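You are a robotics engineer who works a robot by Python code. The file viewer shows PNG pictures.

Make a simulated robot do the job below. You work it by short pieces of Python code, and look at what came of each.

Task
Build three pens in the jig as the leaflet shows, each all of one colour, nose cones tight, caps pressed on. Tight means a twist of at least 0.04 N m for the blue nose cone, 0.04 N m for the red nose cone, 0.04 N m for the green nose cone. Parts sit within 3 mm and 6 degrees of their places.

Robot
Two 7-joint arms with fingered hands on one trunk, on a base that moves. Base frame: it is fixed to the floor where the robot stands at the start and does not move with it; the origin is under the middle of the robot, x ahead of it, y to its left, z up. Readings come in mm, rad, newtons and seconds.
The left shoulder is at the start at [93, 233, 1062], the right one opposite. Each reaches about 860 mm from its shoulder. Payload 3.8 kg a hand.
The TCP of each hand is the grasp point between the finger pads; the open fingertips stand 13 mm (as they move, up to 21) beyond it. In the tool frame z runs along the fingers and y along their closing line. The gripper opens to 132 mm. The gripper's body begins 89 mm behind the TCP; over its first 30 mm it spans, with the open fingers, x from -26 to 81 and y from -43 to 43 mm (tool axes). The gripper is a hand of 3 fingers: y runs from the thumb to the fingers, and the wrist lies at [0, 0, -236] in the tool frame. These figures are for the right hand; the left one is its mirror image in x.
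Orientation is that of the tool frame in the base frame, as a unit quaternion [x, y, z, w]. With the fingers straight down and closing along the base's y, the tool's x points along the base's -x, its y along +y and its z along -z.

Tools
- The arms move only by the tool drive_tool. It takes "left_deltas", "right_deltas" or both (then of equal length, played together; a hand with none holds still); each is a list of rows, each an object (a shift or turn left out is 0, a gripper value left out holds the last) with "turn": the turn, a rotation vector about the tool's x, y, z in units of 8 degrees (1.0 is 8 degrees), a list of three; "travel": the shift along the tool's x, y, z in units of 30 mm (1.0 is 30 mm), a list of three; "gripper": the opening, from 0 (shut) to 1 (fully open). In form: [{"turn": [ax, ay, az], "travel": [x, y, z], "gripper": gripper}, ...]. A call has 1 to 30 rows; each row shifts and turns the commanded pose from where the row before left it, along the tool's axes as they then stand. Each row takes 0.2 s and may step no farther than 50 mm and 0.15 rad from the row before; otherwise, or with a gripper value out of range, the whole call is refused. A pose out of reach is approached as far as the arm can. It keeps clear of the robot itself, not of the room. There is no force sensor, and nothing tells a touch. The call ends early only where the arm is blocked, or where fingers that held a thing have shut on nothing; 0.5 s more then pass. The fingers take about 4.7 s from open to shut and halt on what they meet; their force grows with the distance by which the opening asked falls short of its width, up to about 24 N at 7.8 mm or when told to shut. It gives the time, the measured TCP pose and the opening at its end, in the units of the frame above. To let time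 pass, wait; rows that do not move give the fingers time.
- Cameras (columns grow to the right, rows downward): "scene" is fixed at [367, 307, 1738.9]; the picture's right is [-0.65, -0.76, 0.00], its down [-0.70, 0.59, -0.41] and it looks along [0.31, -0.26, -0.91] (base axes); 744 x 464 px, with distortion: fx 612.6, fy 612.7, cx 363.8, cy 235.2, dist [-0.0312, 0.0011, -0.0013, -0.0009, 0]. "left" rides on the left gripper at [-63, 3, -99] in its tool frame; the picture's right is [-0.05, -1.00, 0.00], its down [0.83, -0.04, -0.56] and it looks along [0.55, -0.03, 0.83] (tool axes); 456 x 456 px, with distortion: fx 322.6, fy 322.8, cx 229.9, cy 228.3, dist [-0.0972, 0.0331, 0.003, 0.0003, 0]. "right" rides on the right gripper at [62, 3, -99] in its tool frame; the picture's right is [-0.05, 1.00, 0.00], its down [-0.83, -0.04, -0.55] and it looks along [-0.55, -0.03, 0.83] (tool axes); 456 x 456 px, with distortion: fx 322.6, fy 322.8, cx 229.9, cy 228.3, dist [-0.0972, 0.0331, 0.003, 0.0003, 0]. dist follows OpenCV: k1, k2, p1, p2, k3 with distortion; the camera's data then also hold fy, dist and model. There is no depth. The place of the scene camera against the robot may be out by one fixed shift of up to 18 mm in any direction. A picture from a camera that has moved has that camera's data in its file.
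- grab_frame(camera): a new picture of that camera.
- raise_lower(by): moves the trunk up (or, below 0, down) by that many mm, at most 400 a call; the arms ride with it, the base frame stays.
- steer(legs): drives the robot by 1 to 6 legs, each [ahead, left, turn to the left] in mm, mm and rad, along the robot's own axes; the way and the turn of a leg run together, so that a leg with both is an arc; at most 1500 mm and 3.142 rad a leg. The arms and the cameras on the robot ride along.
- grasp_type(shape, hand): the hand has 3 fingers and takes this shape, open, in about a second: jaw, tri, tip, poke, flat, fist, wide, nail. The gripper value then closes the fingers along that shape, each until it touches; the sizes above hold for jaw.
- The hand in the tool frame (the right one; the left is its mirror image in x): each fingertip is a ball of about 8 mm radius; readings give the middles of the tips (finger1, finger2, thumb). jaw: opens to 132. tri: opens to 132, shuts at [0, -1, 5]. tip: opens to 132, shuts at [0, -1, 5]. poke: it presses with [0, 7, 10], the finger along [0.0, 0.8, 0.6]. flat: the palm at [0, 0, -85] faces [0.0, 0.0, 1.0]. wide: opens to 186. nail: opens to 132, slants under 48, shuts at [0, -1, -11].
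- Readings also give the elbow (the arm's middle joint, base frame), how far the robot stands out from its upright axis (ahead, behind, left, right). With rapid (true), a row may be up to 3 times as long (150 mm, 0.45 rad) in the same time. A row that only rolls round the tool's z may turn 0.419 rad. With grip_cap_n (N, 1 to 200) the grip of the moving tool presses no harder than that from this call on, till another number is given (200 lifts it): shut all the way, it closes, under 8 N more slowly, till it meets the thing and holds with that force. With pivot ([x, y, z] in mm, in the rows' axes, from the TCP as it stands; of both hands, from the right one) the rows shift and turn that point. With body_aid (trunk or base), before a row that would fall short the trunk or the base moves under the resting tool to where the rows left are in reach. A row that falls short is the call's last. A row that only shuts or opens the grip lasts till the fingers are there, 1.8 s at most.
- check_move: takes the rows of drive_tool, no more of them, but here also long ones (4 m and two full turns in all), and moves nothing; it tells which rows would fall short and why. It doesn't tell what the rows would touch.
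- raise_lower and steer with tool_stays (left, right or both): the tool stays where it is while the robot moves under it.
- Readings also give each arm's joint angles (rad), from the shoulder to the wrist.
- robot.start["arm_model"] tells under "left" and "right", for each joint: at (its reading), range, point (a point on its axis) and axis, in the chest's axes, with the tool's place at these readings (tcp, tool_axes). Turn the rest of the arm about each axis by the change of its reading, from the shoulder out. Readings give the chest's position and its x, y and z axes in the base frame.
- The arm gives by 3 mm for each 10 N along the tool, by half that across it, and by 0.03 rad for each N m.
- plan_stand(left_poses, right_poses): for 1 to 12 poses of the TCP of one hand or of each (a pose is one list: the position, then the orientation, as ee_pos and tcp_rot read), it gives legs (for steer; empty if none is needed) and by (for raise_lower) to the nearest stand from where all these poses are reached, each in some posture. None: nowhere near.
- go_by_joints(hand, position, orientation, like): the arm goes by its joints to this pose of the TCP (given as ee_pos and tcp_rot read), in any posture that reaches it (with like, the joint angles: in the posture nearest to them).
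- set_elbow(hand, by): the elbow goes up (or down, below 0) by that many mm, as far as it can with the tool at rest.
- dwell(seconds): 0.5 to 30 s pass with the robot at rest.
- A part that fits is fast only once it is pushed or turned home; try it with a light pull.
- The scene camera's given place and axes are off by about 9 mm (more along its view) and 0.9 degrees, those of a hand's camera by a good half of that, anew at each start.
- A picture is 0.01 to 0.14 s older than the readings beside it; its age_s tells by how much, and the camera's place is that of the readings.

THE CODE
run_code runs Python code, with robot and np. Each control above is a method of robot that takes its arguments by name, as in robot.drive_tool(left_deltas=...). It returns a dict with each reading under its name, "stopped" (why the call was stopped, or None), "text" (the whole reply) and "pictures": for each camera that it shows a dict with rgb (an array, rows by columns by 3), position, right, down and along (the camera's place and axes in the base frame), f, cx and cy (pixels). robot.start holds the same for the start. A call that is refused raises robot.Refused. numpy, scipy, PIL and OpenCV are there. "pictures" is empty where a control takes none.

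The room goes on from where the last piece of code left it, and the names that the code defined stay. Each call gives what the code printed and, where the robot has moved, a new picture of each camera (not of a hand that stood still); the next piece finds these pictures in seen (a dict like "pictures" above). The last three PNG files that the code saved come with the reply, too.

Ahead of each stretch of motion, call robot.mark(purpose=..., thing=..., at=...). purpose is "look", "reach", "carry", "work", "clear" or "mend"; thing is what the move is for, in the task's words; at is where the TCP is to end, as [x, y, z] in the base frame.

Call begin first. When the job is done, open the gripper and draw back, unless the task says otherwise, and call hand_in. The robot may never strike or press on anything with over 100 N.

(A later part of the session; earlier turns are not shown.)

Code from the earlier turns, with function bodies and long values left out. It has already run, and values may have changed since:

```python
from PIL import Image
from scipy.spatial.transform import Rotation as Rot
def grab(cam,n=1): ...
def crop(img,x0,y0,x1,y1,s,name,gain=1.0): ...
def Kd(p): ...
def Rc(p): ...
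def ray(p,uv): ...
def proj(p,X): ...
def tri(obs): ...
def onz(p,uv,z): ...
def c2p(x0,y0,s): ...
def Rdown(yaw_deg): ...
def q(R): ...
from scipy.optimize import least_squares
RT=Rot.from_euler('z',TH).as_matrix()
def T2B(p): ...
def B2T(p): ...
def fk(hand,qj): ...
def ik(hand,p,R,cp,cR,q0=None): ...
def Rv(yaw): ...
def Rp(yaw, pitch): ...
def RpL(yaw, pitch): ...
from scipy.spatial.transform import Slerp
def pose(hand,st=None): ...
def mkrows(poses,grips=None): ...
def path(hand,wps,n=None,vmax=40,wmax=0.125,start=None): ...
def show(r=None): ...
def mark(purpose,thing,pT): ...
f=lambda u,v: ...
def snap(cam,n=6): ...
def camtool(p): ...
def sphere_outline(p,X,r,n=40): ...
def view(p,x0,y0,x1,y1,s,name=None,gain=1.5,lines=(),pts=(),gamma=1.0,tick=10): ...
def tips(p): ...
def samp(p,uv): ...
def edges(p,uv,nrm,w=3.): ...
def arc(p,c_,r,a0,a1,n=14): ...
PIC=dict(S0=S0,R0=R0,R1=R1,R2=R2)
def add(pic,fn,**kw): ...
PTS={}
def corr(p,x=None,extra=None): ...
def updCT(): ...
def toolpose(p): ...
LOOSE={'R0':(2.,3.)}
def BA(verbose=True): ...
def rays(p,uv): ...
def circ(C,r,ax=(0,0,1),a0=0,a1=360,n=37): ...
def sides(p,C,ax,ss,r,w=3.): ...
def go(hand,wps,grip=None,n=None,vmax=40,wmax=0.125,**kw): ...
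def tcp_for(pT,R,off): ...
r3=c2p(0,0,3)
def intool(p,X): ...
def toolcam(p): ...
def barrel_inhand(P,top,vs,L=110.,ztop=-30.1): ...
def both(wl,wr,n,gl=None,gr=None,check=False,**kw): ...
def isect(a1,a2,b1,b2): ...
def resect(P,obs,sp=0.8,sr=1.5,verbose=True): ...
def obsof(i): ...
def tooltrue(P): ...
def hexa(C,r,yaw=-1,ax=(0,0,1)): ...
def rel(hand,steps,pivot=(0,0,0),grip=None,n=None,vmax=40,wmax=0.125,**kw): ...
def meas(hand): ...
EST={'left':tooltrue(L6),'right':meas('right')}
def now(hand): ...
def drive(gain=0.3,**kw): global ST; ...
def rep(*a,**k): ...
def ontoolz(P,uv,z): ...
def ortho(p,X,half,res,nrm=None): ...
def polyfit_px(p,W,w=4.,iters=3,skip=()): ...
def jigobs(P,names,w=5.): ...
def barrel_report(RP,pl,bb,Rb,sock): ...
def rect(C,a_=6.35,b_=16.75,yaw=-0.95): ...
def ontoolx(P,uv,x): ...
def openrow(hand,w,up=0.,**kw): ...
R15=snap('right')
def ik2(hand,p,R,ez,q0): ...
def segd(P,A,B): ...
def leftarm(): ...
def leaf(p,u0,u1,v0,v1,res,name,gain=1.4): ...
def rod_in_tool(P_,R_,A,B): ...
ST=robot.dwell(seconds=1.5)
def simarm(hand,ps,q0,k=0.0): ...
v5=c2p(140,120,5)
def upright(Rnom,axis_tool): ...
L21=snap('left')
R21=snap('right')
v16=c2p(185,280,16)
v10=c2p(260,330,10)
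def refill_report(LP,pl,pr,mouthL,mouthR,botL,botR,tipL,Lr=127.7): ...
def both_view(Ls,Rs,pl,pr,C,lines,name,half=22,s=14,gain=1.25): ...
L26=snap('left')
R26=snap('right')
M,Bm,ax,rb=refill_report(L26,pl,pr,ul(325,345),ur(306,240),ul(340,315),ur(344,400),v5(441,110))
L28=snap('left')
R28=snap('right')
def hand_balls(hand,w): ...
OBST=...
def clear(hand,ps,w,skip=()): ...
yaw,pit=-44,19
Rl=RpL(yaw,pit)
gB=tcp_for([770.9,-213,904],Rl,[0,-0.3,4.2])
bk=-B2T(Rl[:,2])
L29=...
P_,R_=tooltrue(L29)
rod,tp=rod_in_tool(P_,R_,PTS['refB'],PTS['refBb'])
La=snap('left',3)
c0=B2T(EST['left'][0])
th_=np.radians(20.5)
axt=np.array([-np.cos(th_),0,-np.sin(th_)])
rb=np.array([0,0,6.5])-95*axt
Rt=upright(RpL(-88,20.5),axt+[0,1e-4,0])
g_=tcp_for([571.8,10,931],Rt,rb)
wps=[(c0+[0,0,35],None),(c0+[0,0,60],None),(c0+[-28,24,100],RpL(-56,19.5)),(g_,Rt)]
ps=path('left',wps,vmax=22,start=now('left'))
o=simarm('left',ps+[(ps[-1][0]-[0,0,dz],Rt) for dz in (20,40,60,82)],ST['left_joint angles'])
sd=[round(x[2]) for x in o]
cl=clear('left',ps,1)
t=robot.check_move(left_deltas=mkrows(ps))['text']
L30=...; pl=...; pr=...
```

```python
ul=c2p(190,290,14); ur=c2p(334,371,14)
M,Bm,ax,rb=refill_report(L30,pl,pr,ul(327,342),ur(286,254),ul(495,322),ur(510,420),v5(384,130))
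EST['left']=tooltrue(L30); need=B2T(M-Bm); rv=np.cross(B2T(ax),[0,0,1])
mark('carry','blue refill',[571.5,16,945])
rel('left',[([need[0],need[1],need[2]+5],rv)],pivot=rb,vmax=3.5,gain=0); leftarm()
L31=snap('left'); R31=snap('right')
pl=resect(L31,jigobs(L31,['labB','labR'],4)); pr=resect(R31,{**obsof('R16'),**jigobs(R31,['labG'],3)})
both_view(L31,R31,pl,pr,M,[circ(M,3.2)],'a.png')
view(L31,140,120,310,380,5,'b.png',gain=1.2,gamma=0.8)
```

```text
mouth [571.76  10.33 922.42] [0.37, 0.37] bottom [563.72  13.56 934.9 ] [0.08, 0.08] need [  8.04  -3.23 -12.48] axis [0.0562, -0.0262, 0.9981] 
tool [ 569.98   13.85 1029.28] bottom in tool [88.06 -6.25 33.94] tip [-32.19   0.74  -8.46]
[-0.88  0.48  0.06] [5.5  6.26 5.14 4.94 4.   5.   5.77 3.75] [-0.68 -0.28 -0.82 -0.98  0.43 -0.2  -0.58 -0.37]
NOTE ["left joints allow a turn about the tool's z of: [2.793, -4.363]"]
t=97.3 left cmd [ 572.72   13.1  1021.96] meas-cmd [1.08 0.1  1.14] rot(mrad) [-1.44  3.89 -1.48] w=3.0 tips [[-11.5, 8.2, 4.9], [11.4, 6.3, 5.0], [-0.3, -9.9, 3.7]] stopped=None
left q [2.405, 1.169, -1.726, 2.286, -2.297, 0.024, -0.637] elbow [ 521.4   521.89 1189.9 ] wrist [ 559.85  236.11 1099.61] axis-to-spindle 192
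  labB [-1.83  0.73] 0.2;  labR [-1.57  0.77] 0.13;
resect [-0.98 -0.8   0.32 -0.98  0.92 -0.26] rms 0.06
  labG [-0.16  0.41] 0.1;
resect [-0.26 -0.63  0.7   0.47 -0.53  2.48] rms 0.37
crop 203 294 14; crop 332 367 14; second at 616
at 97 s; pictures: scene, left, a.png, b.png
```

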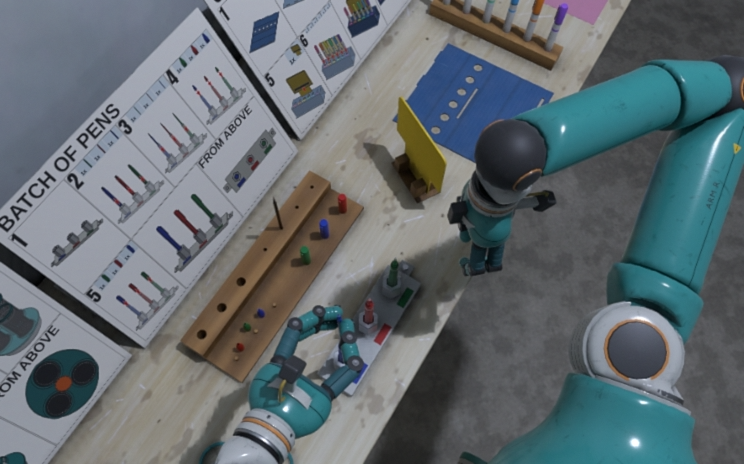

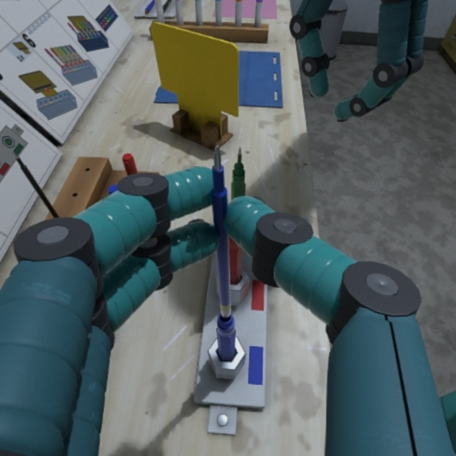

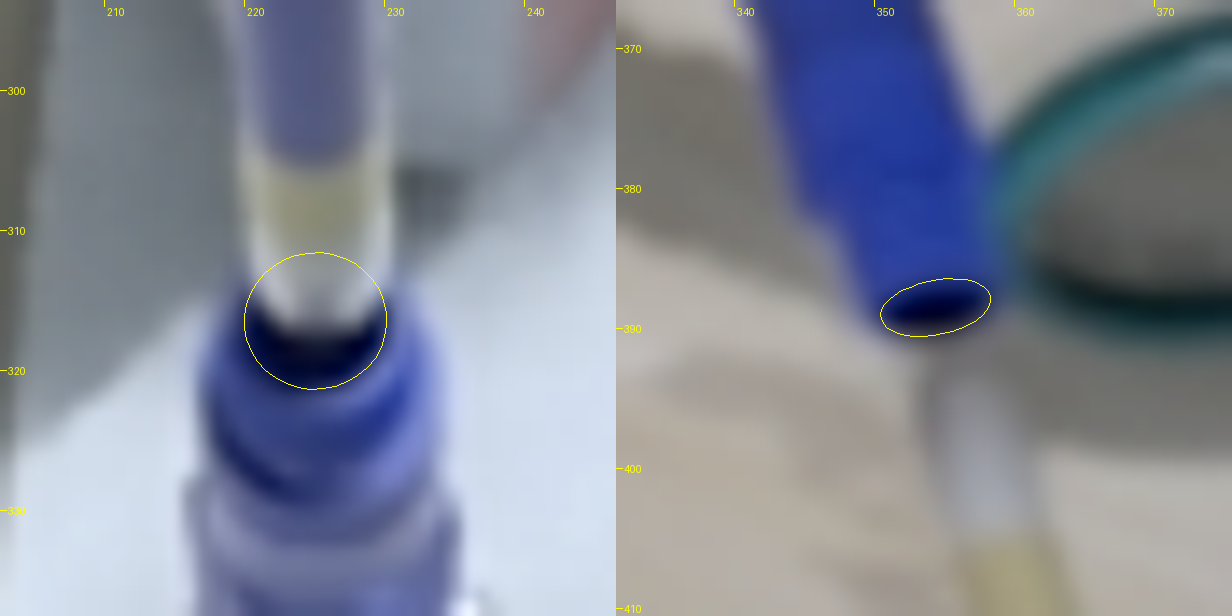

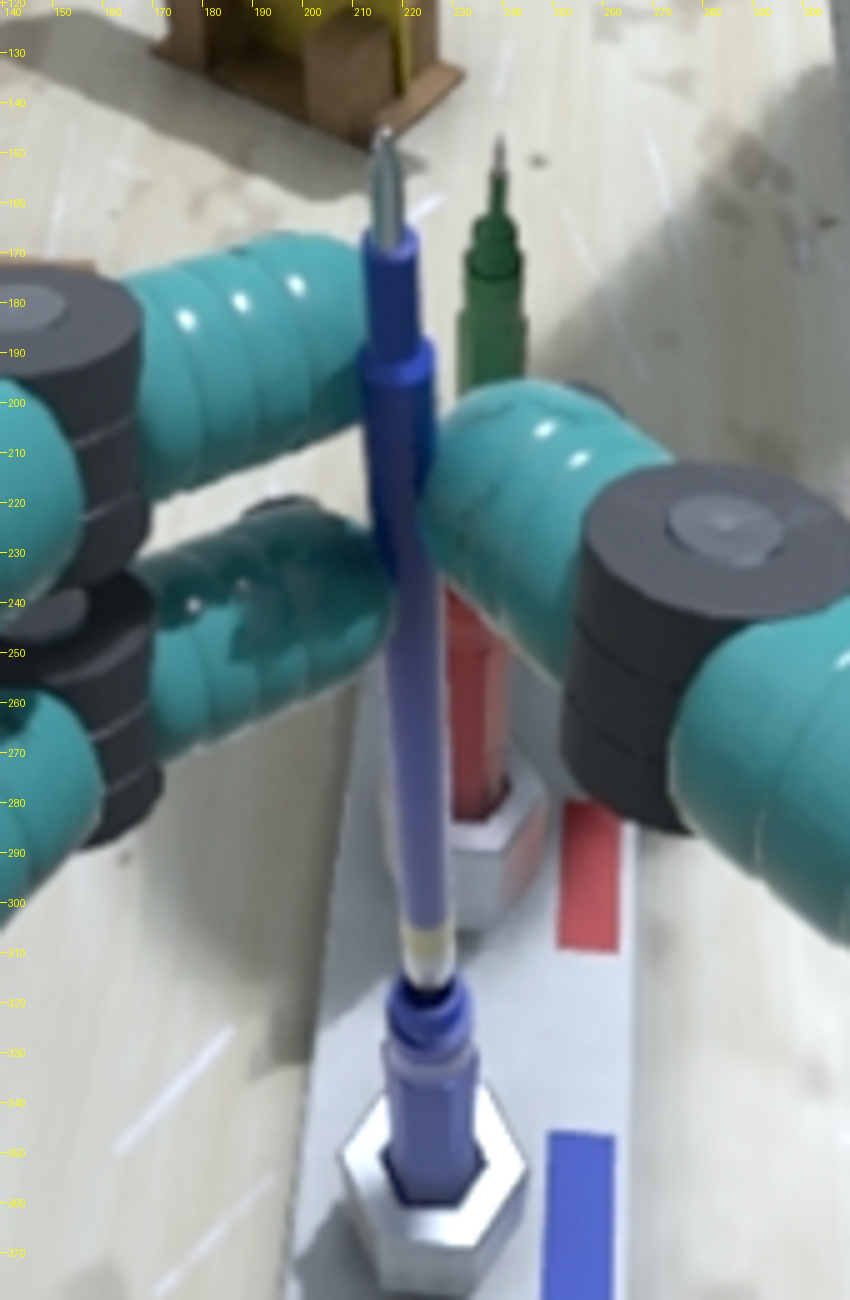

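```python
ul=c2p(203,294,14); ur=c2p(332,367,14)
M,Bm,ax,rb=refill_report(L31,pl,pr,ul(319,324),ur(315,307),ul(317,283),ur(349,378),v5(384,130))
for p_,ss in ((pl,np.arange(25,60,6)),(pr,np.arange(20,55,4))):
    ss,lo,hi,G,lat,E=sides(p_,Bm,ax,ss,2.5,2.); print('refill',B2T(lat),hi-lo,(hi+lo)/2)
    ss,lo,hi,G,lat,E2=sides(p_,M,[0,0,1],[-2,-4,-11,-14,-17,-30,-45,-60],np.array([4.25,4.25,5.7,5.7,5.7,6.4,6.4,6.4]),2.); print('barrel',hi-lo,(hi+lo)/2)
view(R31,325,340,390,456,11,'a.png',gain=1.25,gamma=0.8,pts=np.vstack([E,E2]),lines=[proj(pr,np.array([M+[0,0,z] for z in range(-50,55,5)]))])
```

```text
mouth [571.8   10.33 922.26] [0.21, 0.21] bottom [571.5   10.39 926.84] [0.15, 0.15] need [ 0.3  -0.06 -4.58] axis [0.0079, -0.0148, 0.9999] 
tool [ 573.11   12.98 1022.76] bottom in tool [89.45 -6.53 34.15] tip [-31.44   0.8   -6.34]
[-0.87  0.49  0.01] [5.45 6.31 6.86 5.28 5.07 6.77 4.46 4.54] [-0.59 -0.44 -0.15  0.07 -0.1  -0.07  0.74  0.56]
refill [ 0.99  0.12 -0.01] [5.44 4.51 4.58 5.35 5.39 5.43] [ 0.5   0.03 -0.05 -0.43 -0.49 -0.45]
barrel [ 8.04  8.36 11.43 11.5  11.57 13.53 13.2  13.22] [ 0.66  0.89 -0.1  -0.13 -0.1  -0.11  0.07  0.15]
refill [-0.87  0.49  0.01] [5.08 7.06 6.24 6.86 5.49 5.56 5.96 6.49 4.46] [-0.41  0.07 -0.4  -0.15  0.03  0.07  0.34 -0.27  0.74]
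barrel [ 8.82  8.98 10.98 11.15 10.98 11.66 11.89 11.57] [ 0.32  0.41 -0.21 -0.21 -0.04 -0.13 -0.09 -0.14]
at 97 s; pictures: a.png
```

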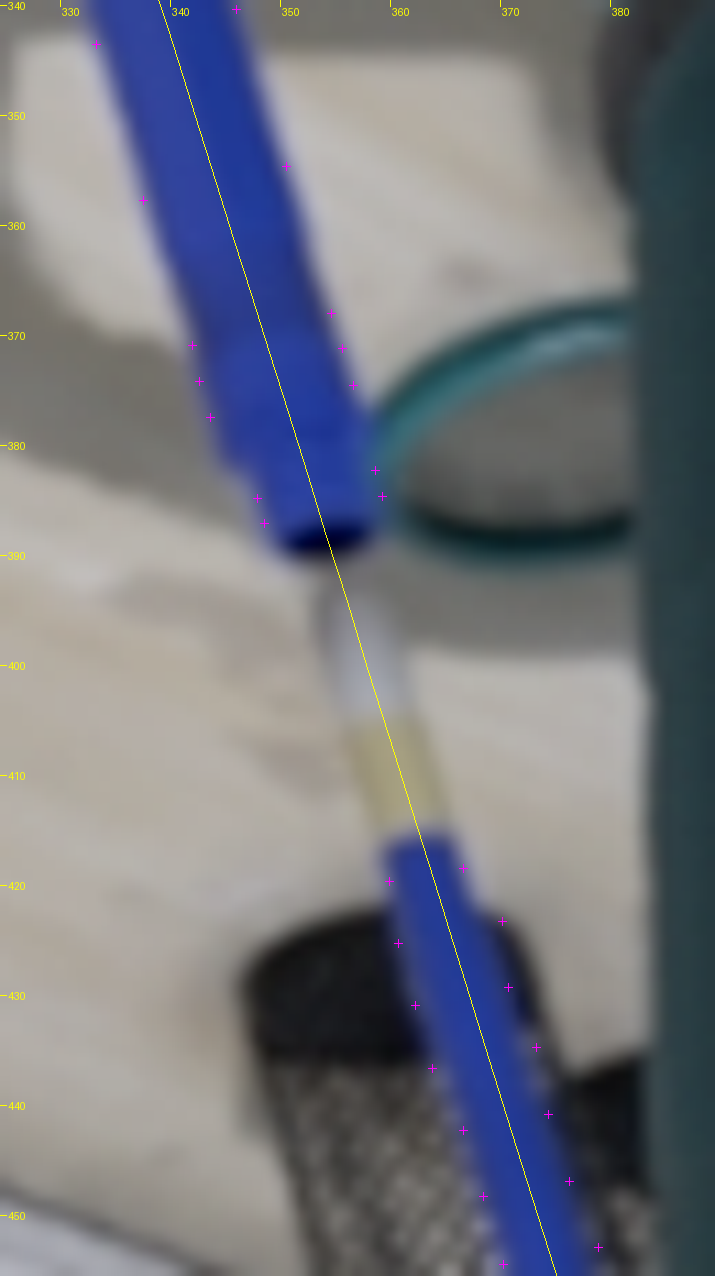

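```python
EST['left']=tooltrue(L31)
rel('left',[([0.2,0,-9.5],None)],vmax=3.5,gain=0)
L32=snap('left'); R32=snap('right')
both_view(L32,R32,corr(L32),pr,M,[],'a.png',half=30,s=10)
# shape of the nose cones from earlier pictures
BA(False)
ims=[]
for nm,k in (('R13','coneR'),('R13','coneG'),('R9','coneB'),('R16','coneB'),('L6','coneB'),('R15','coneB')):
    P__=R15 if nm=='R15' else PIC[nm]; p_=corr(P__) if nm=='R15' else resect(P__,obsof(nm),verbose=False); u=proj(p_,PTS[k]-[0,0,11])
    C=PTS[k].copy(); ls=[proj(p_,circ(np.r_[C[:2],z],r_)) for z,r_ in((809.5,5.75),(819,5.75),(C[2],2.5))]
    ims.append(view(P__,round(u[0])-24,round(u[1])-24,round(u[0])+24,round(u[1])+24,10,gain=1.3,gamma=0.7,lines=ls if nm!='R15' else []))
im=Image.new('RGB',(1440,960))
for i,x in enumerate(ims): im.paste(x,(480*(i%3),480*(i//3)))
im.save('b.png')
for k in ('coneB','coneG','coneR','peg1','peg2','peg3','capR','capB','capG','rackL'): print(k,B2T(PTS[k]))
```

```text
NOTE ["left joints allow a turn about the tool's z of: [2.793, -4.363]"]
t=98.6 left cmd [ 573.31   12.98 1013.26] meas-cmd [-0.38  0.27 -0.27] rot(mrad) [-2.71 -2.93 -0.28] w=2.6 tips [[-12.7, 6.7, 5.5], [12.3, 8.2, 4.8], [-0.3, -9.9, 3.7]] stopped=None
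crop 195 281 10; crop 324 358 10; second at 600
scene [-2.4   4.59  2.93 15.93 17.9  16.32] +- [2.31 2.24 1.28 2.37 2.45 1.51]
left [ 4.86 -0.72 -1.99 -3.74  0.16  1.18] +- [0.3  0.27 0.37 1.68 1.76 1.49]
right [-3.88 -0.58  4.41 -7.6   2.14  3.09] +- [0.23 0.23 0.35 1.43 1.45 1.41]
S0 rms 0.21 [-0.    0.   -0.   -0.01 -0.   -0.02] [('refG', [-0.2, -1.0])]
R0 rms 0.22 [-0.49 -0.36  1.38  0.33  1.6   2.11] []
R1 rms 0.25 [-0.25  0.34  0.11 -0.79  1.49  0.5 ] [('refK', [-0.2, 0.9])]
R2 rms 0.21 [-0.47 -0.61 -0.26  0.45 -0.56  0.58] []
R3 rms 0.19 [ 0.12  0.64 -0.25  0.18 -0.58 -0.66] []
R6 rms 0.20 [ 1.35  0.06  0.13  0.94 -1.7  -0.96] []
L6 rms 0.24 [ 0.49 -0.43  0.3  -0.2   1.13 -0.15] []
R9 rms 0.19 [-0.    0.77 -0.66 -1.43 -0.8  -1.85] []
R11 rms 0.08 [ 0.54  0.04 -0.07  0.21 -0.43  0.36] []
R12 rms 0.04 [ 0.13 -1.1  -0.49 -0.75 -0.08  0.02] []
R13 rms 0.13 [-0.18  1.22 -0.35  0.97  1.71 -0.9 ] []
R14 rms 0.08 [-0.42  0.49 -0.47  0.58  0.43  0.  ] []
L16 rms 0.30 [-0.06 -1.07  0.94  0.32  0.19  0.38] [('spot3', [-0.8, 0.9])]
R16 rms 0.37 [-0.53 -0.34  0.8   0.29  0.32  1.29] [('capG', [-1.0, 0.5])]
L17 rms 0.20 [-0.12  0.3   0.05 -0.6  -0.35  1.43] []
L18 rms 0.24 [-0.54 -0.95  0.5   1.1  -0.35 -0.99] []
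L29 rms 0.15 [ 0.32  0.47 -0.31 -0.9  -0.93 -0.51] []
tip r 8.05 dt [[-1.1, -0.0, -0.2], [0.9, -0.1, 0.5], [0.2, 0.2, 0.1], [-0.4, 0.2, -0.3], [0.3, 0.1, 0.1], [0.3, 0.2, 0.3], [-1.1, -0.1, -0.2], [0.2, -0.6, 0.2], [-0.4, -0.0, -0.2], [0.9, -0.1, -0.2], [-1.1, 0.2, 0.2], [-0.2, -0.2, -0.1], [0.3, -0.4, -0.1], [0.1, -0.2, -0.0], [-0.5, 1.0, 0.3]]
coneB [723.95  10.91 832.69]
coneG [729.53  40.21 832.14]
coneR [720.36  71.24 832.16]
peg1 [713.69 -12.06 814.1 ]
peg2 [714.63  37.98 814.64]
peg3 [715.47  87.99 815.1 ]
capR [ 709.75 -211.91  854.48]
capB [ 710.9  -156.78  855.64]
capG [ 711.85 -101.9   855.47]
rackL [689.72 112.81 808.26]
at 99 s; pictures: scene, left, a.png, b.png
```

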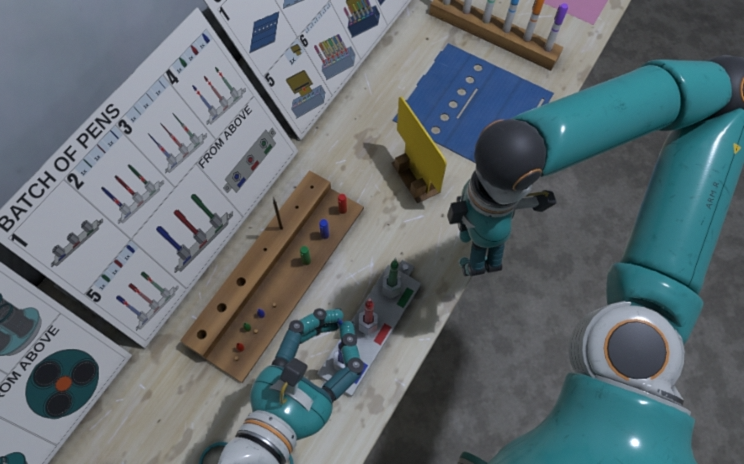

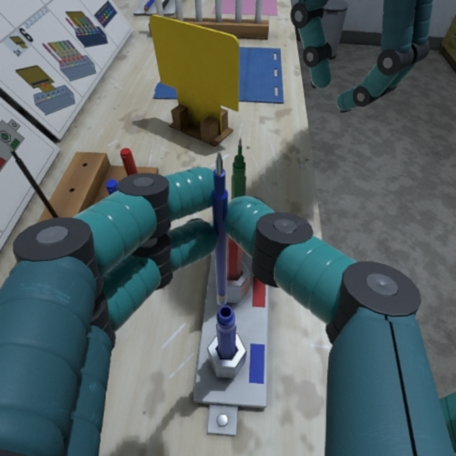

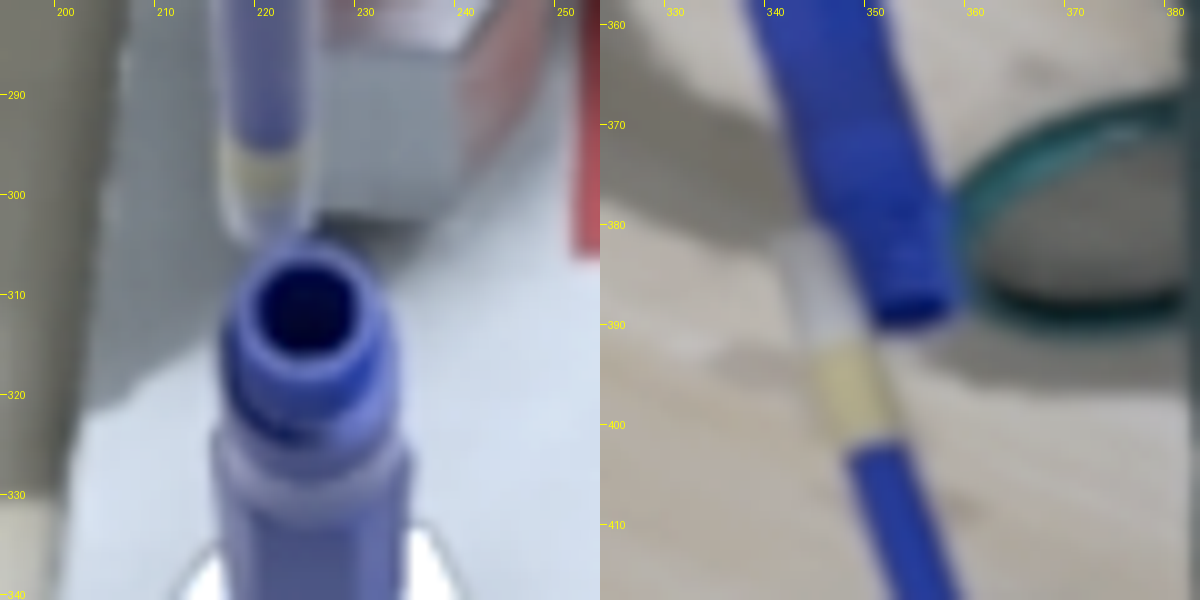

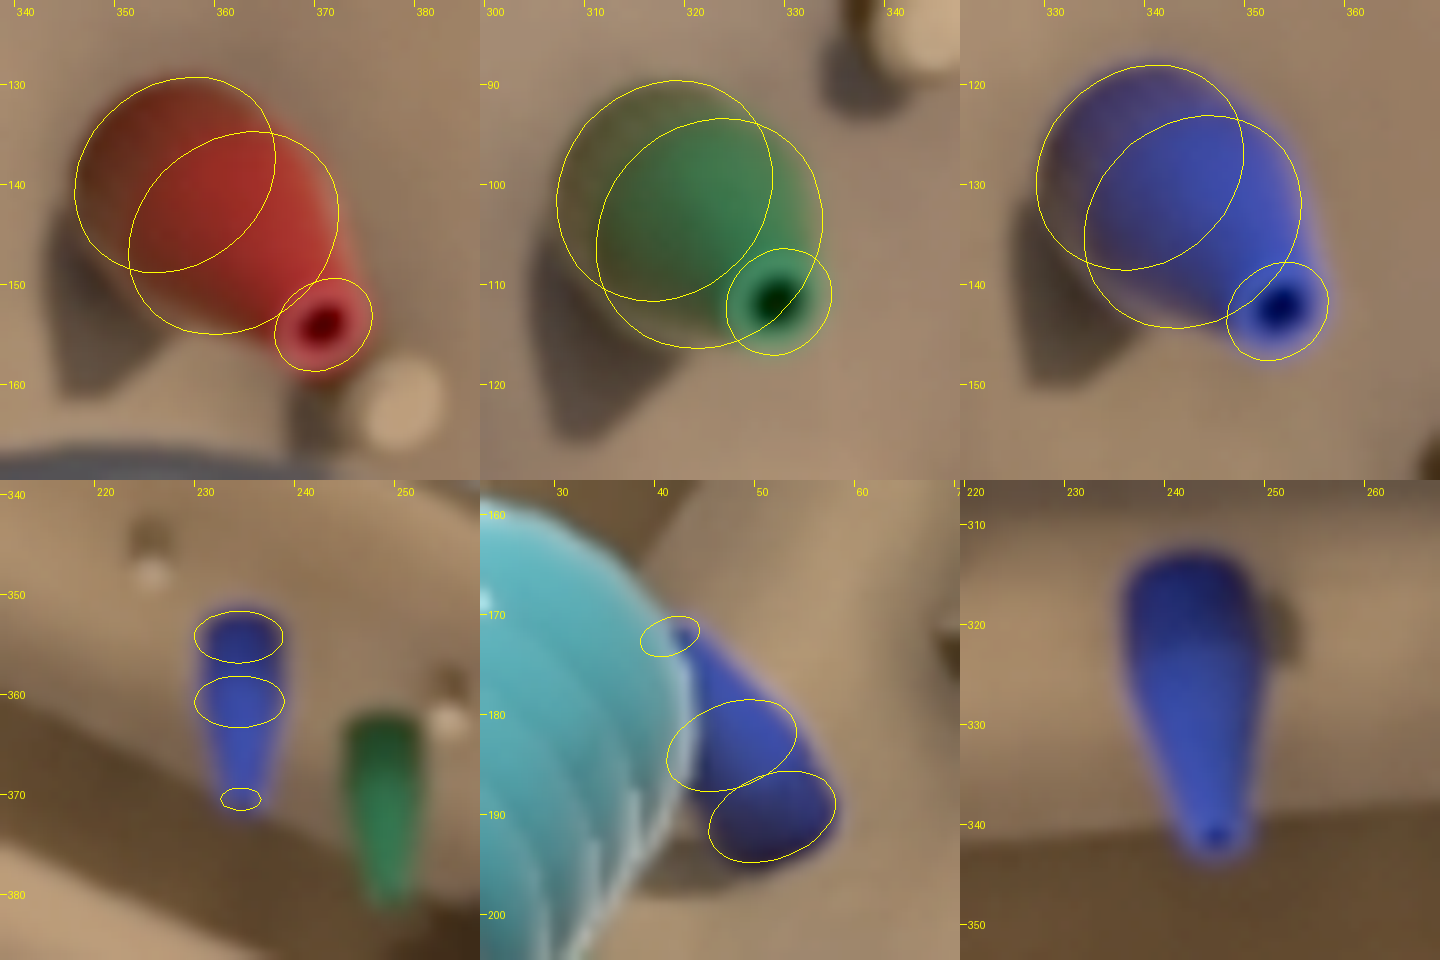

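```python
leftarm()
pl=resect(L32,jigobs(L32,['labB','labR'],4)); pr=resect(R32,{**obsof('R16'),**jigobs(R32,['labG'],3)})
ul=c2p(195,281,10); ur=c2p(324,358,10)
view(L32,140,120,310,380,5,'b.png',gain=1.2,gamma=0.8)
P0_,R0_=tooltrue(L31); P1_,R1_=tooltrue(L32); print('rigid motion of old end',B2T(P1_+R1_@rb-P0_-R0_@rb))
M,Bm,ax,rb2=refill_report(L32,pl,pr,ul(308,308),ur(310,310),ul(269,210),ur(210,245),(218.5,152))
```

```text
left q [2.34, 1.164, -1.684, 2.29, -2.318, 0.049, -0.653] elbow [ 525.11  521.02 1175.5 ] wrist [ 560.18  235.83 1089.18] axis-to-spindle 181
  labB [ 0.01 -0.35] 0.2;  labR [ 0.16 -0.24] 0.1;
resect [-0.03  0.21 -0.02  0.22  0.03  0.19] rms 0.05
  labG [-0.36  0.56] 0.06;
resect [-0.51 -0.65  0.79  0.78 -0.79  2.83] rms 0.39
rigid motion of old end [ 0.16 -0.19 -9.52]
mouth [571.59  10.5  922.43] [0.11, 0.11] bottom [574.45   2.54 918.24] [0.11, 0.11] need [-2.86  7.96  4.19] axis [-0.0244, 0.0763, 0.9968] 
tool [ 572.9    13.05 1013.24] bottom in tool [86.15 -4.02 41.22] tip [-30.76   0.15  -9.99]
[-0.88  0.48 -0.06] [5.   5.   5.67 6.02 5.79 5.21 5.14 7.04] [-0.61 -0.6  -0.63 -0.58 -0.47 -0.53 -0.69 -0.07]
at 99 s; pictures: b.png
```

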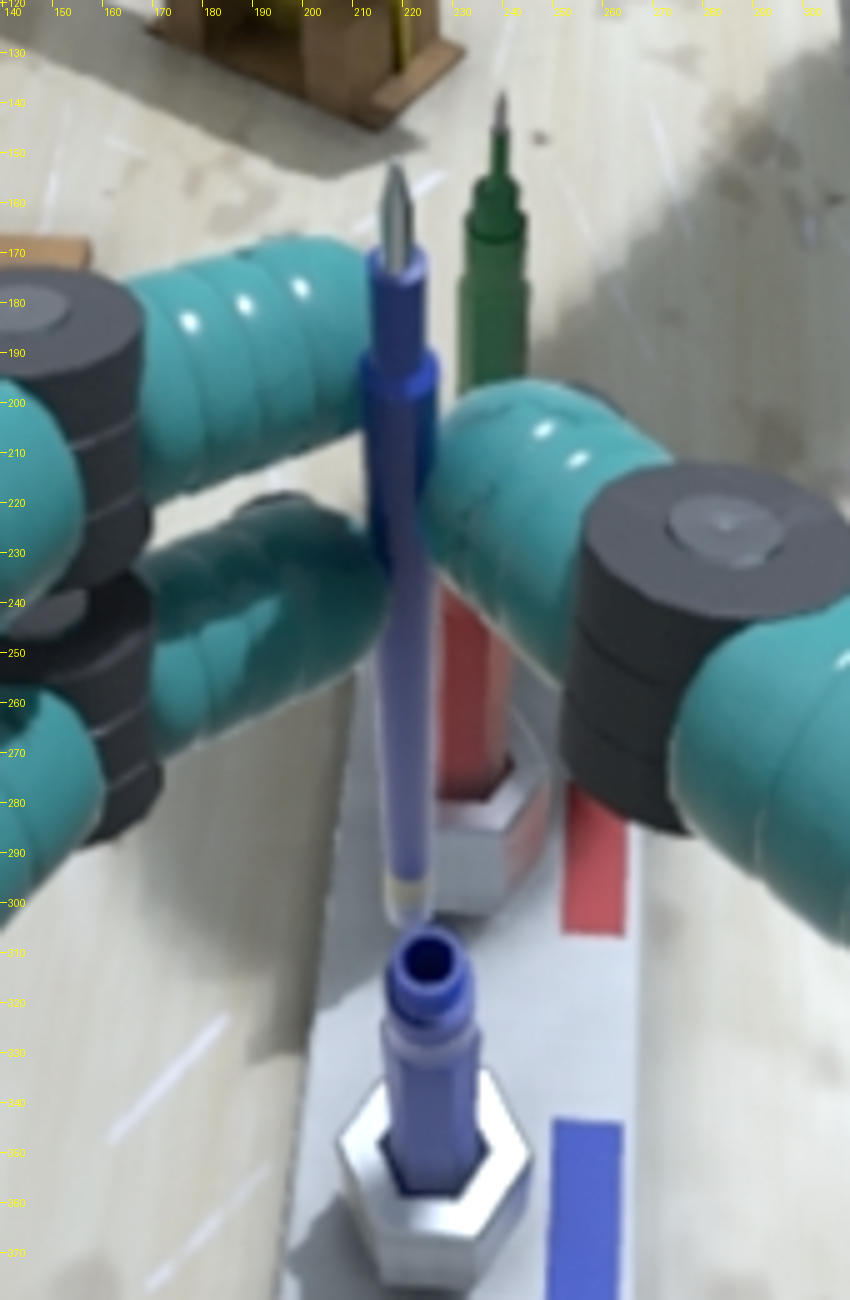

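```python
def ringfit(obs,r,X0,ax=(0,0,1)):
    """centre of a ring from the pixel of its camera-facing point in each picture"""
    ax=np.array(ax,float)
    def fn(X):
        o=[]
        for p_,uv in obs:
            dv=p_['position']-X; dv-=ax*(dv@ax); o.append(proj(p_,X+r*dv/np.linalg.norm(dv))-np.array(uv))
        return np.concatenate(o)
    s=least_squares(fn,X0); return s.x,s.fun.round(2)
def cx(P): return corr(P,None,P['extra'])
def rs(Lp,Rp,labs):
    Lp.pop('extra',None)
    return resect(Lp,jigobs(Lp,labs,4),verbose=False),resect(Rp,{**obsof('R16'),**jigobs(Rp,['labG'],3)},verbose=False)
for nm,Lp,Rp,labs,mL,mR,bL,bR in (
  ('R',L21,R21,['labG','labR'],v16(479,552),v10(362,274),v16(466,380),v10(412,577)),
  ('G',L26,R26,['labG','labR'],c2p(191,299,14)(325,345),c2p(199,300,14)(306,240),c2p(191,299,14)(350,183),None),
  ('B',L31,R31,['labB','labR'],c2p(203,294,14)(319,324),c2p(332,367,14)(315,307),c2p(203,294,14)(315,172),c2p(325,340,11)(420,836))):
    a_,b_=rs(Lp,Rp,labs); M_,e=tri([(a_,mL),(b_,mR)])
    if bR is None:
        e_,g=edges(b_,[[222.6,351]],[[0,1]],5); bR=e_[0]; print(bR)
    X,e2=ringfit([(a_,bL),(b_,bR)],2.55,M_+[0,0,25]); print(nm,'band minus mouth',B2T(X-M_),e,e2)
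view(R26,205,305,240,365,20,'a.png',gain=1.25,gamma=0.8)
```

```text
labG [-0.86 -0.19] 0.19;  labR [-1.12 -0.18] 0.2;
  labG [-0.08  0.2 ] 0.1;
R band minus mouth [ 0.58  0.73 23.85] [0.1, 0.1] [-0.23 -0.16  0.3  -0.14]
  labG [-0.29 -0.33] 0.2;  labR [-0.42 -0.83] 0.08;
  labG [-0.06  0.33] 0.1;
[222.6 350.6]
G band minus mouth [-0.78  1.81 26.21] [0.24, 0.24] [-0.44 -0.44  0.58 -0.2 ]
  labB [-1.68  0.62] 0.19;  labR [-1.38  0.7 ] 0.11;
  labG [-0.06  0.28] 0.12;
B band minus mouth [-0.15  0.04 22.97] [0.17, 0.17] [-0.11 -0.06  0.14 -0.08]
at 99 s; pictures: a.png
```

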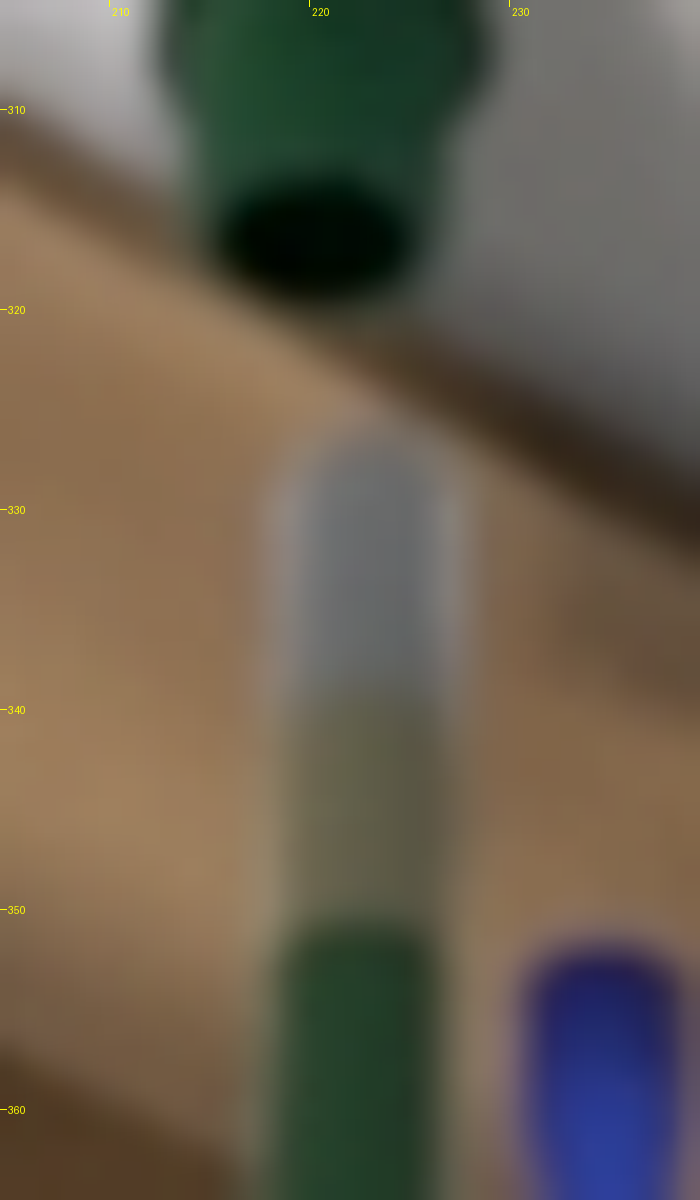

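```python
EST['left']=tooltrue(L32); need=B2T(M-Bm); rv=Rot.from_rotvec([0,0,0.14])*Rot.from_rotvec(np.cross(B2T(ax),[0,0,1]))
mark('mend','blue refill',B2T(EST['left'][0])+[0,1,9])
rel('left',[([0,0,7.5],None),([need[0],need[1],need[2]+4],rv.as_rotvec())],pivot=rb2,vmax=3,wmax=0.035,gain=0); leftarm()
L33=snap('left'); R33=snap('right')
pl,pr=rs(L33,R33,['labB','labR'])
both_view(L33,R33,pl,pr,M+[0,0,9],[circ(M,3.2)],'a.png')
view(L33,140,120,310,380,5,'b.png',gain=1.2,gamma=0.8)
```

```text
NOTE ["left joints allow a turn about the tool's z of: [2.967, -4.712]"]
t=101.0 left cmd [ 571.91   13.81 1021.96] meas-cmd [ 0.14 -0.87 -0.11] rot(mrad) [-0.51  1.47 -5.66] w=3.4 tips [[-12.5, 7.9, 4.6], [11.6, 7.2, 3.3], [-0.3, -9.9, 3.7]] stopped=None
left q [2.384, 1.161, -1.609, 2.354, -2.257, 0.278, -0.55] elbow [ 522.63  516.25 1188.4 ] wrist [ 532.74  226.54 1115.85] axis-to-spindle 208
  labB [ 0.23 -0.93] 0.19;  labR [ 0.31 -0.45] 0.11;
  labG [-0.41  0.41] 0.05;
crop 200 278 14; crop 336 377 14; second at 616
at 101 s; pictures: scene, left, a.png, b.png
```

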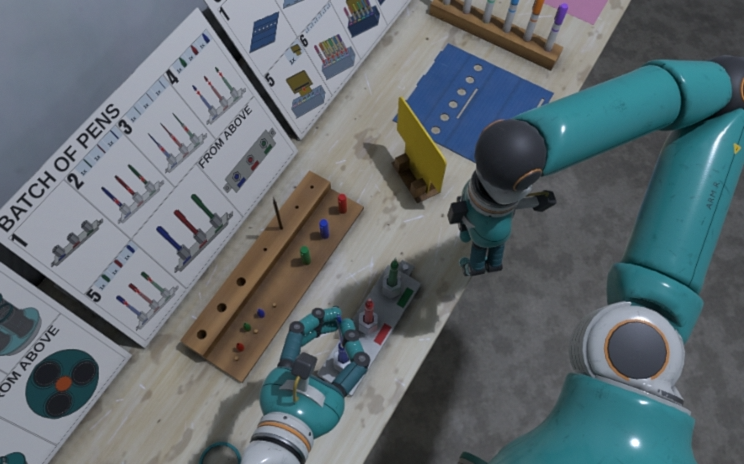

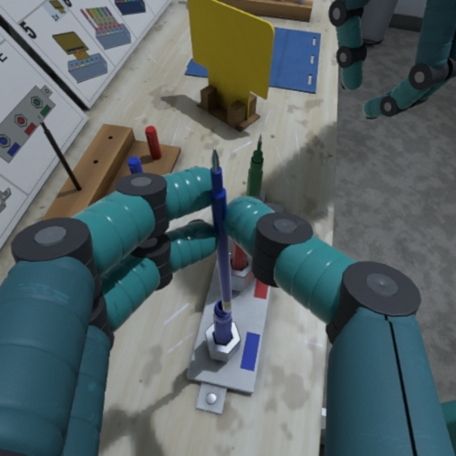

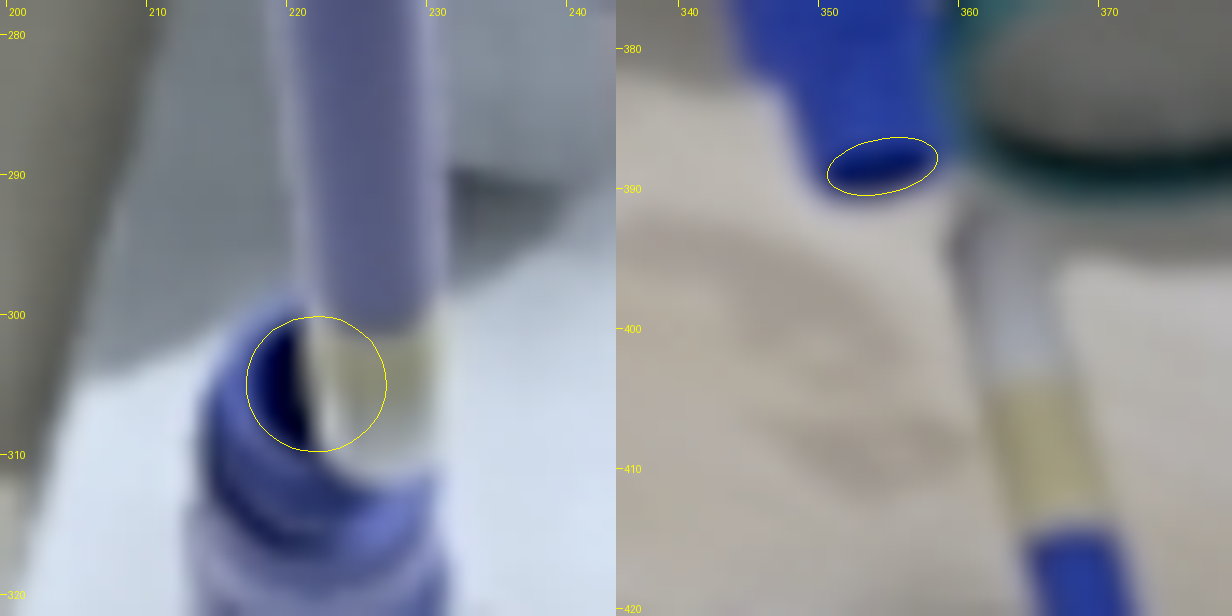

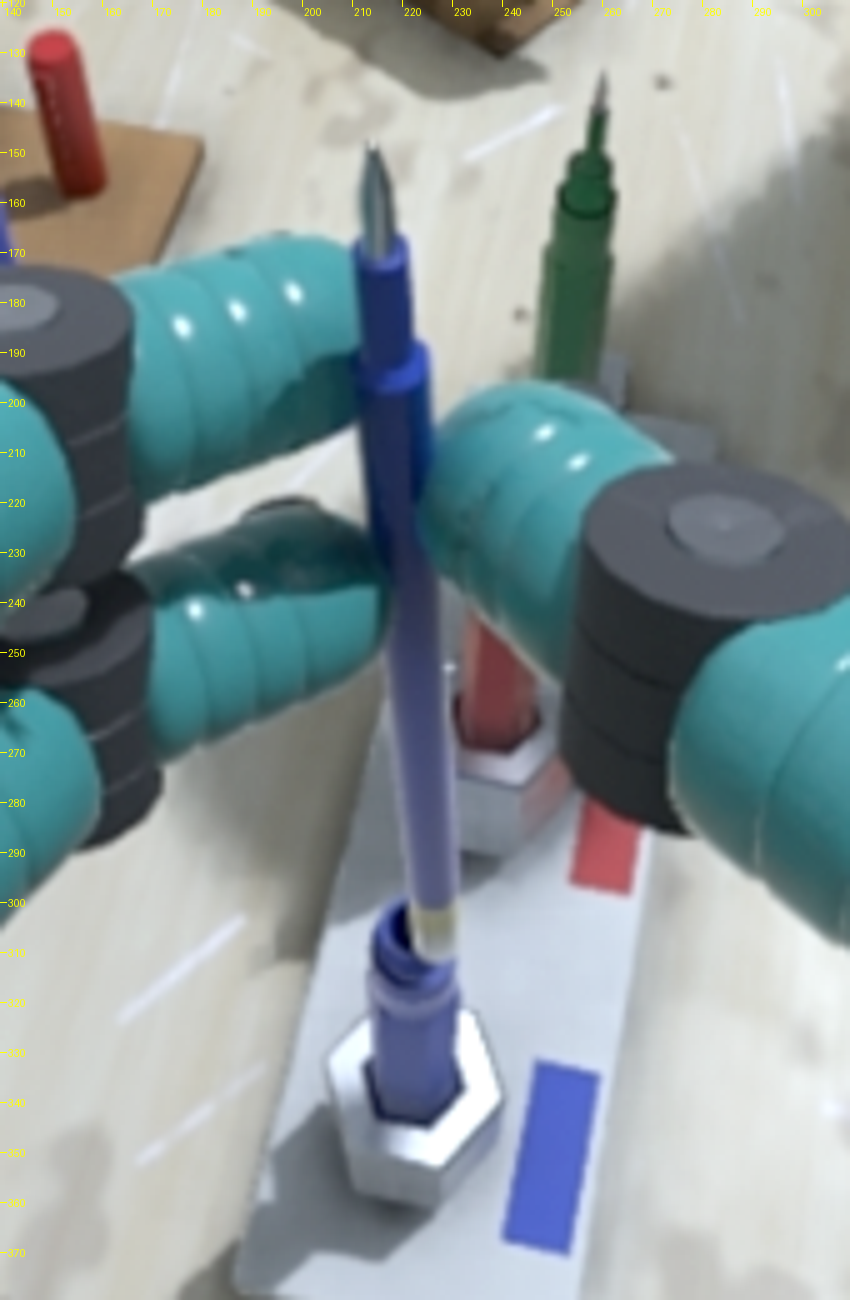

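```python
def refill2(Lp,pl,pr,M,bL,bR,tipL):
    X,e2=ringfit([(pl,bL),(pr,bR)],2.55,M+[0,0,22]); Lr=127.7-18
    o,v=ray(pl,tipL); bq=v@(X-o); s_=bq-np.sqrt(bq*bq-((X-o)@(X-o)-Lr*Lr)); ax=(o+s_*v-X)/Lr; Bm=X-18*ax; P_,R_=tooltrue(Lp)
    print('band',B2T(X-M),e2,'end',B2T(Bm-M),'axis',B2T(ax).round(4).tolist(),'in tool',R_.T@(Bm-P_)); return Bm,ax,R_.T@(Bm-P_)
ul=c2p(200,278,14); ur=c2p(336,377,14)
M,e=tri([(pl,ul(319,384)),(pr,ur(259,171))]); print(B2T(M),e)
Bm,ax,rb=refill2(L33,pl,pr,M,ul(372,337),ur(455,528),v5(373,144))
EST['left']=tooltrue(L33); need=B2T(M-Bm)
rel('left',[([need[0],need[1],need[2]+2.5],np.cross(B2T(ax),[0,0,1])*0.8)],pivot=rb,vmax=1.5,wmax=0.02,gain=0)
L34=snap('left'); R34=snap('right')
pl,pr=rs(L34,R34,['labB','labR'])
both_view(L34,R34,pl,pr,M+[0,0,9],[np.array([M+[0,0,z] for z in range(-20,40,5)])],'a.png')
view(L34,190,130,250,200,6,'b.png',gain=1.2,gamma=0.8)
```

```text
[571.74  10.39 922.52] [0.31, 0.31]
band [-3.17  2.75 22.28] [-0.02 -0.02  0.03 -0.02] end [-4.02  3.49  4.31] axis [0.0469, -0.0408, 0.9981] in tool [87.71 -7.57 36.78]
NOTE ["left joints allow a turn about the tool's z of: [2.967, -4.887]"]
t=102.2 left cmd [ 572.89   12.81 1020.39] meas-cmd [ 0.3   0.92 -0.68] rot(mrad) [ 3.25  1.02 -0.16] w=2.7 tips [[-12.5, 7.9, 4.6], [12.0, 7.2, 5.1], [-0.3, -9.9, 3.7]] stopped=None
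  labB [-0.58  0.01] 0.11;  labR [-0.36  0.15] 0.1;
  labG [-0.35  0.5 ] 0.08;
crop 205 282 14; crop 336 377 14; second at 616
at 102 s; pictures: scene, left, a.png, b.png
```

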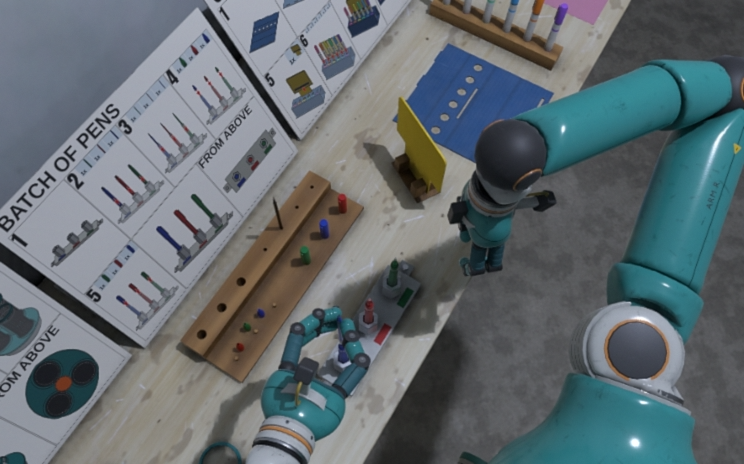

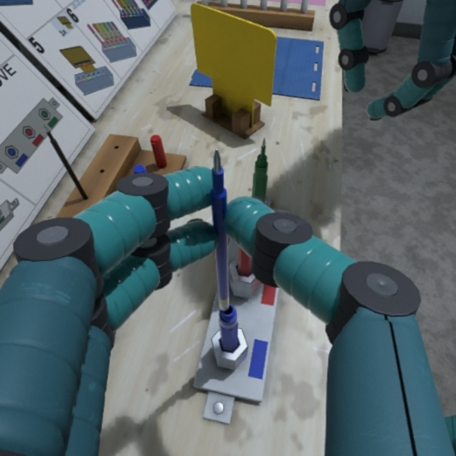

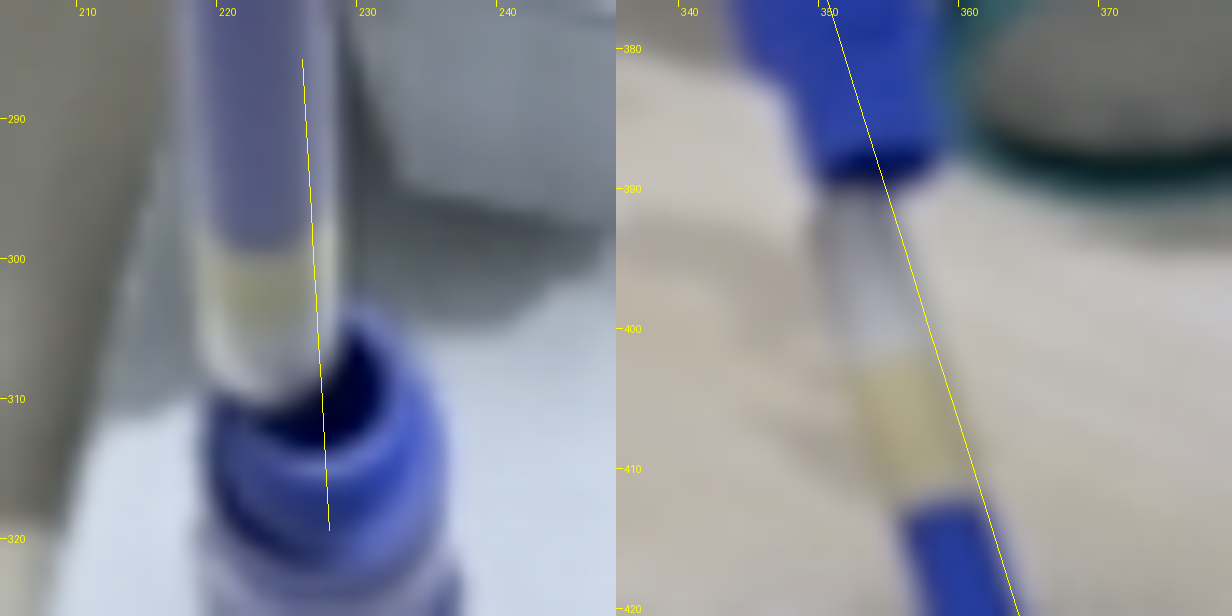

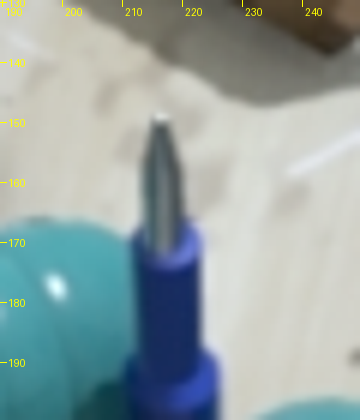

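```python
def track(P):
    out=[]
    for row,c_,hw in ((180,217,5.5),(285,222.5,5)):
        im=P['rgb'][row-2:row+3].astype(float).mean(0); b_=np.clip(im[:,2]-im[:,1]-8,0,None); x=np.arange(456); m=np.abs(x-c_)<12
        out.append((b_[m]*x[m]).sum()/b_[m].sum())
    return np.round(out,2)
for P__ in (L30,L31,L32,L33,L34): print(track(P__))
for i in range(4):
    ST=robot.dwell(seconds=0.5); P__=snap('left',2); print(ST['clock'],ST['left_gripper_width'],ST['left_fingertips'],track(P__))
```

```text
[218.15 223.3 ]
[217.48 224.68]
[218.32 222.4 ]
[216.66 225.89]
[217.45 222.98]
102.7 2.6 [[-12.5, 7.9, 4.6], [12.0, 7.2, 5.1], [-0.3, -9.9, 3.7]] [217.52 223.05]
103.2 2.6 [[-12.5, 7.9, 4.6], [12.0, 7.2, 5.1], [-0.3, -9.9, 3.7]] [217.38 223.05]
103.7 2.6 [[-12.5, 7.9, 4.6], [12.0, 7.2, 5.1], [-0.3, -9.9, 3.7]] [217.43 222.95]
104.2 2.6 [[-12.5, 7.9, 4.6], [12.0, 7.2, 5.1], [-0.3, -9.9, 3.7]] [217.41 223.01]
at 104 s; pictures: scene
```

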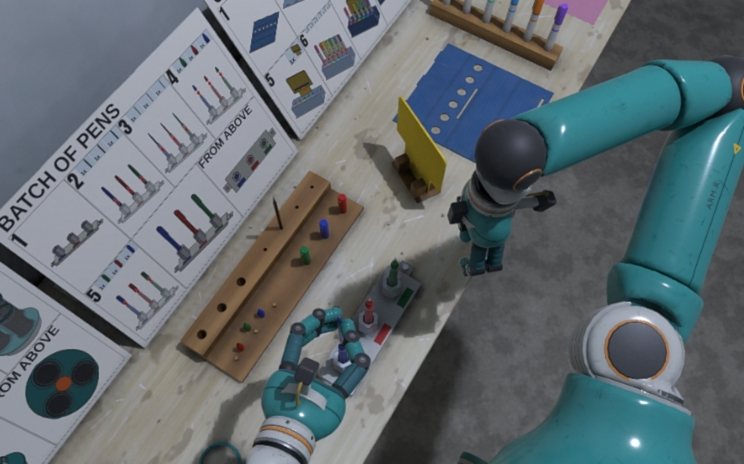

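```python
ul=c2p(205,282,14); ur=c2p(336,377,14); v6=c2p(190,130,6)
M,e=tri([(pl,ul(319,385)),(pr,ur(259,171))]); print(B2T(M),e)
Bm,ax,rb=refill2(L34,pl,pr,M,ul(263,254),ur(325,504),v6(161,117))
EST['left']=tooltrue(L34); need=B2T(M-Bm)
rel('left',[([need[0],need[1],min(0,need[2]+1.2)],None)],n=1,gain=0)
L35=snap('left'); R35=snap('right'); print(track(L35))
pl,pr=rs(L35,R35,['labB','labR'])
both_view(L35,R35,pl,pr,M+[0,0,9],[np.array([M+[0,0,z] for z in range(-20,40,5)])],'a.png')
view(L35,190,130,250,200,6,'b.png',gain=1.2,gamma=0.8)
```

```text
[571.94  10.4  922.52] [0.13, 0.13]
band [ 2.12 -0.38 19.73] [-0.03 -0.02  0.04 -0.02] end [ 2.35 -0.24  1.73] axis [-0.0129, -0.0078, 0.9999] in tool [87.85 -5.31 38.45]
NOTE ["left joints allow a turn about the tool's z of: [2.967, -4.887]"]
t=104.8 left cmd [ 570.73   13.49 1019.71] meas-cmd [-0.38  0.27  1.09] rot(mrad) [-0.56 -1.36 -0.38] w=2.6 tips [[-12.5, 7.9, 4.6], [12.0, 7.2, 5.1], [-0.3, -9.9, 3.7]] stopped=None
[217.39 222.89]
  labB [-1.18  0.05] 0.2;  labR [-0.88  0.32] 0.1;
  labG [-0.36  0.42] 0.09;
crop 201 281 14; crop 336 377 14; second at 616
at 105 s; pictures: scene, a.png, b.png
```

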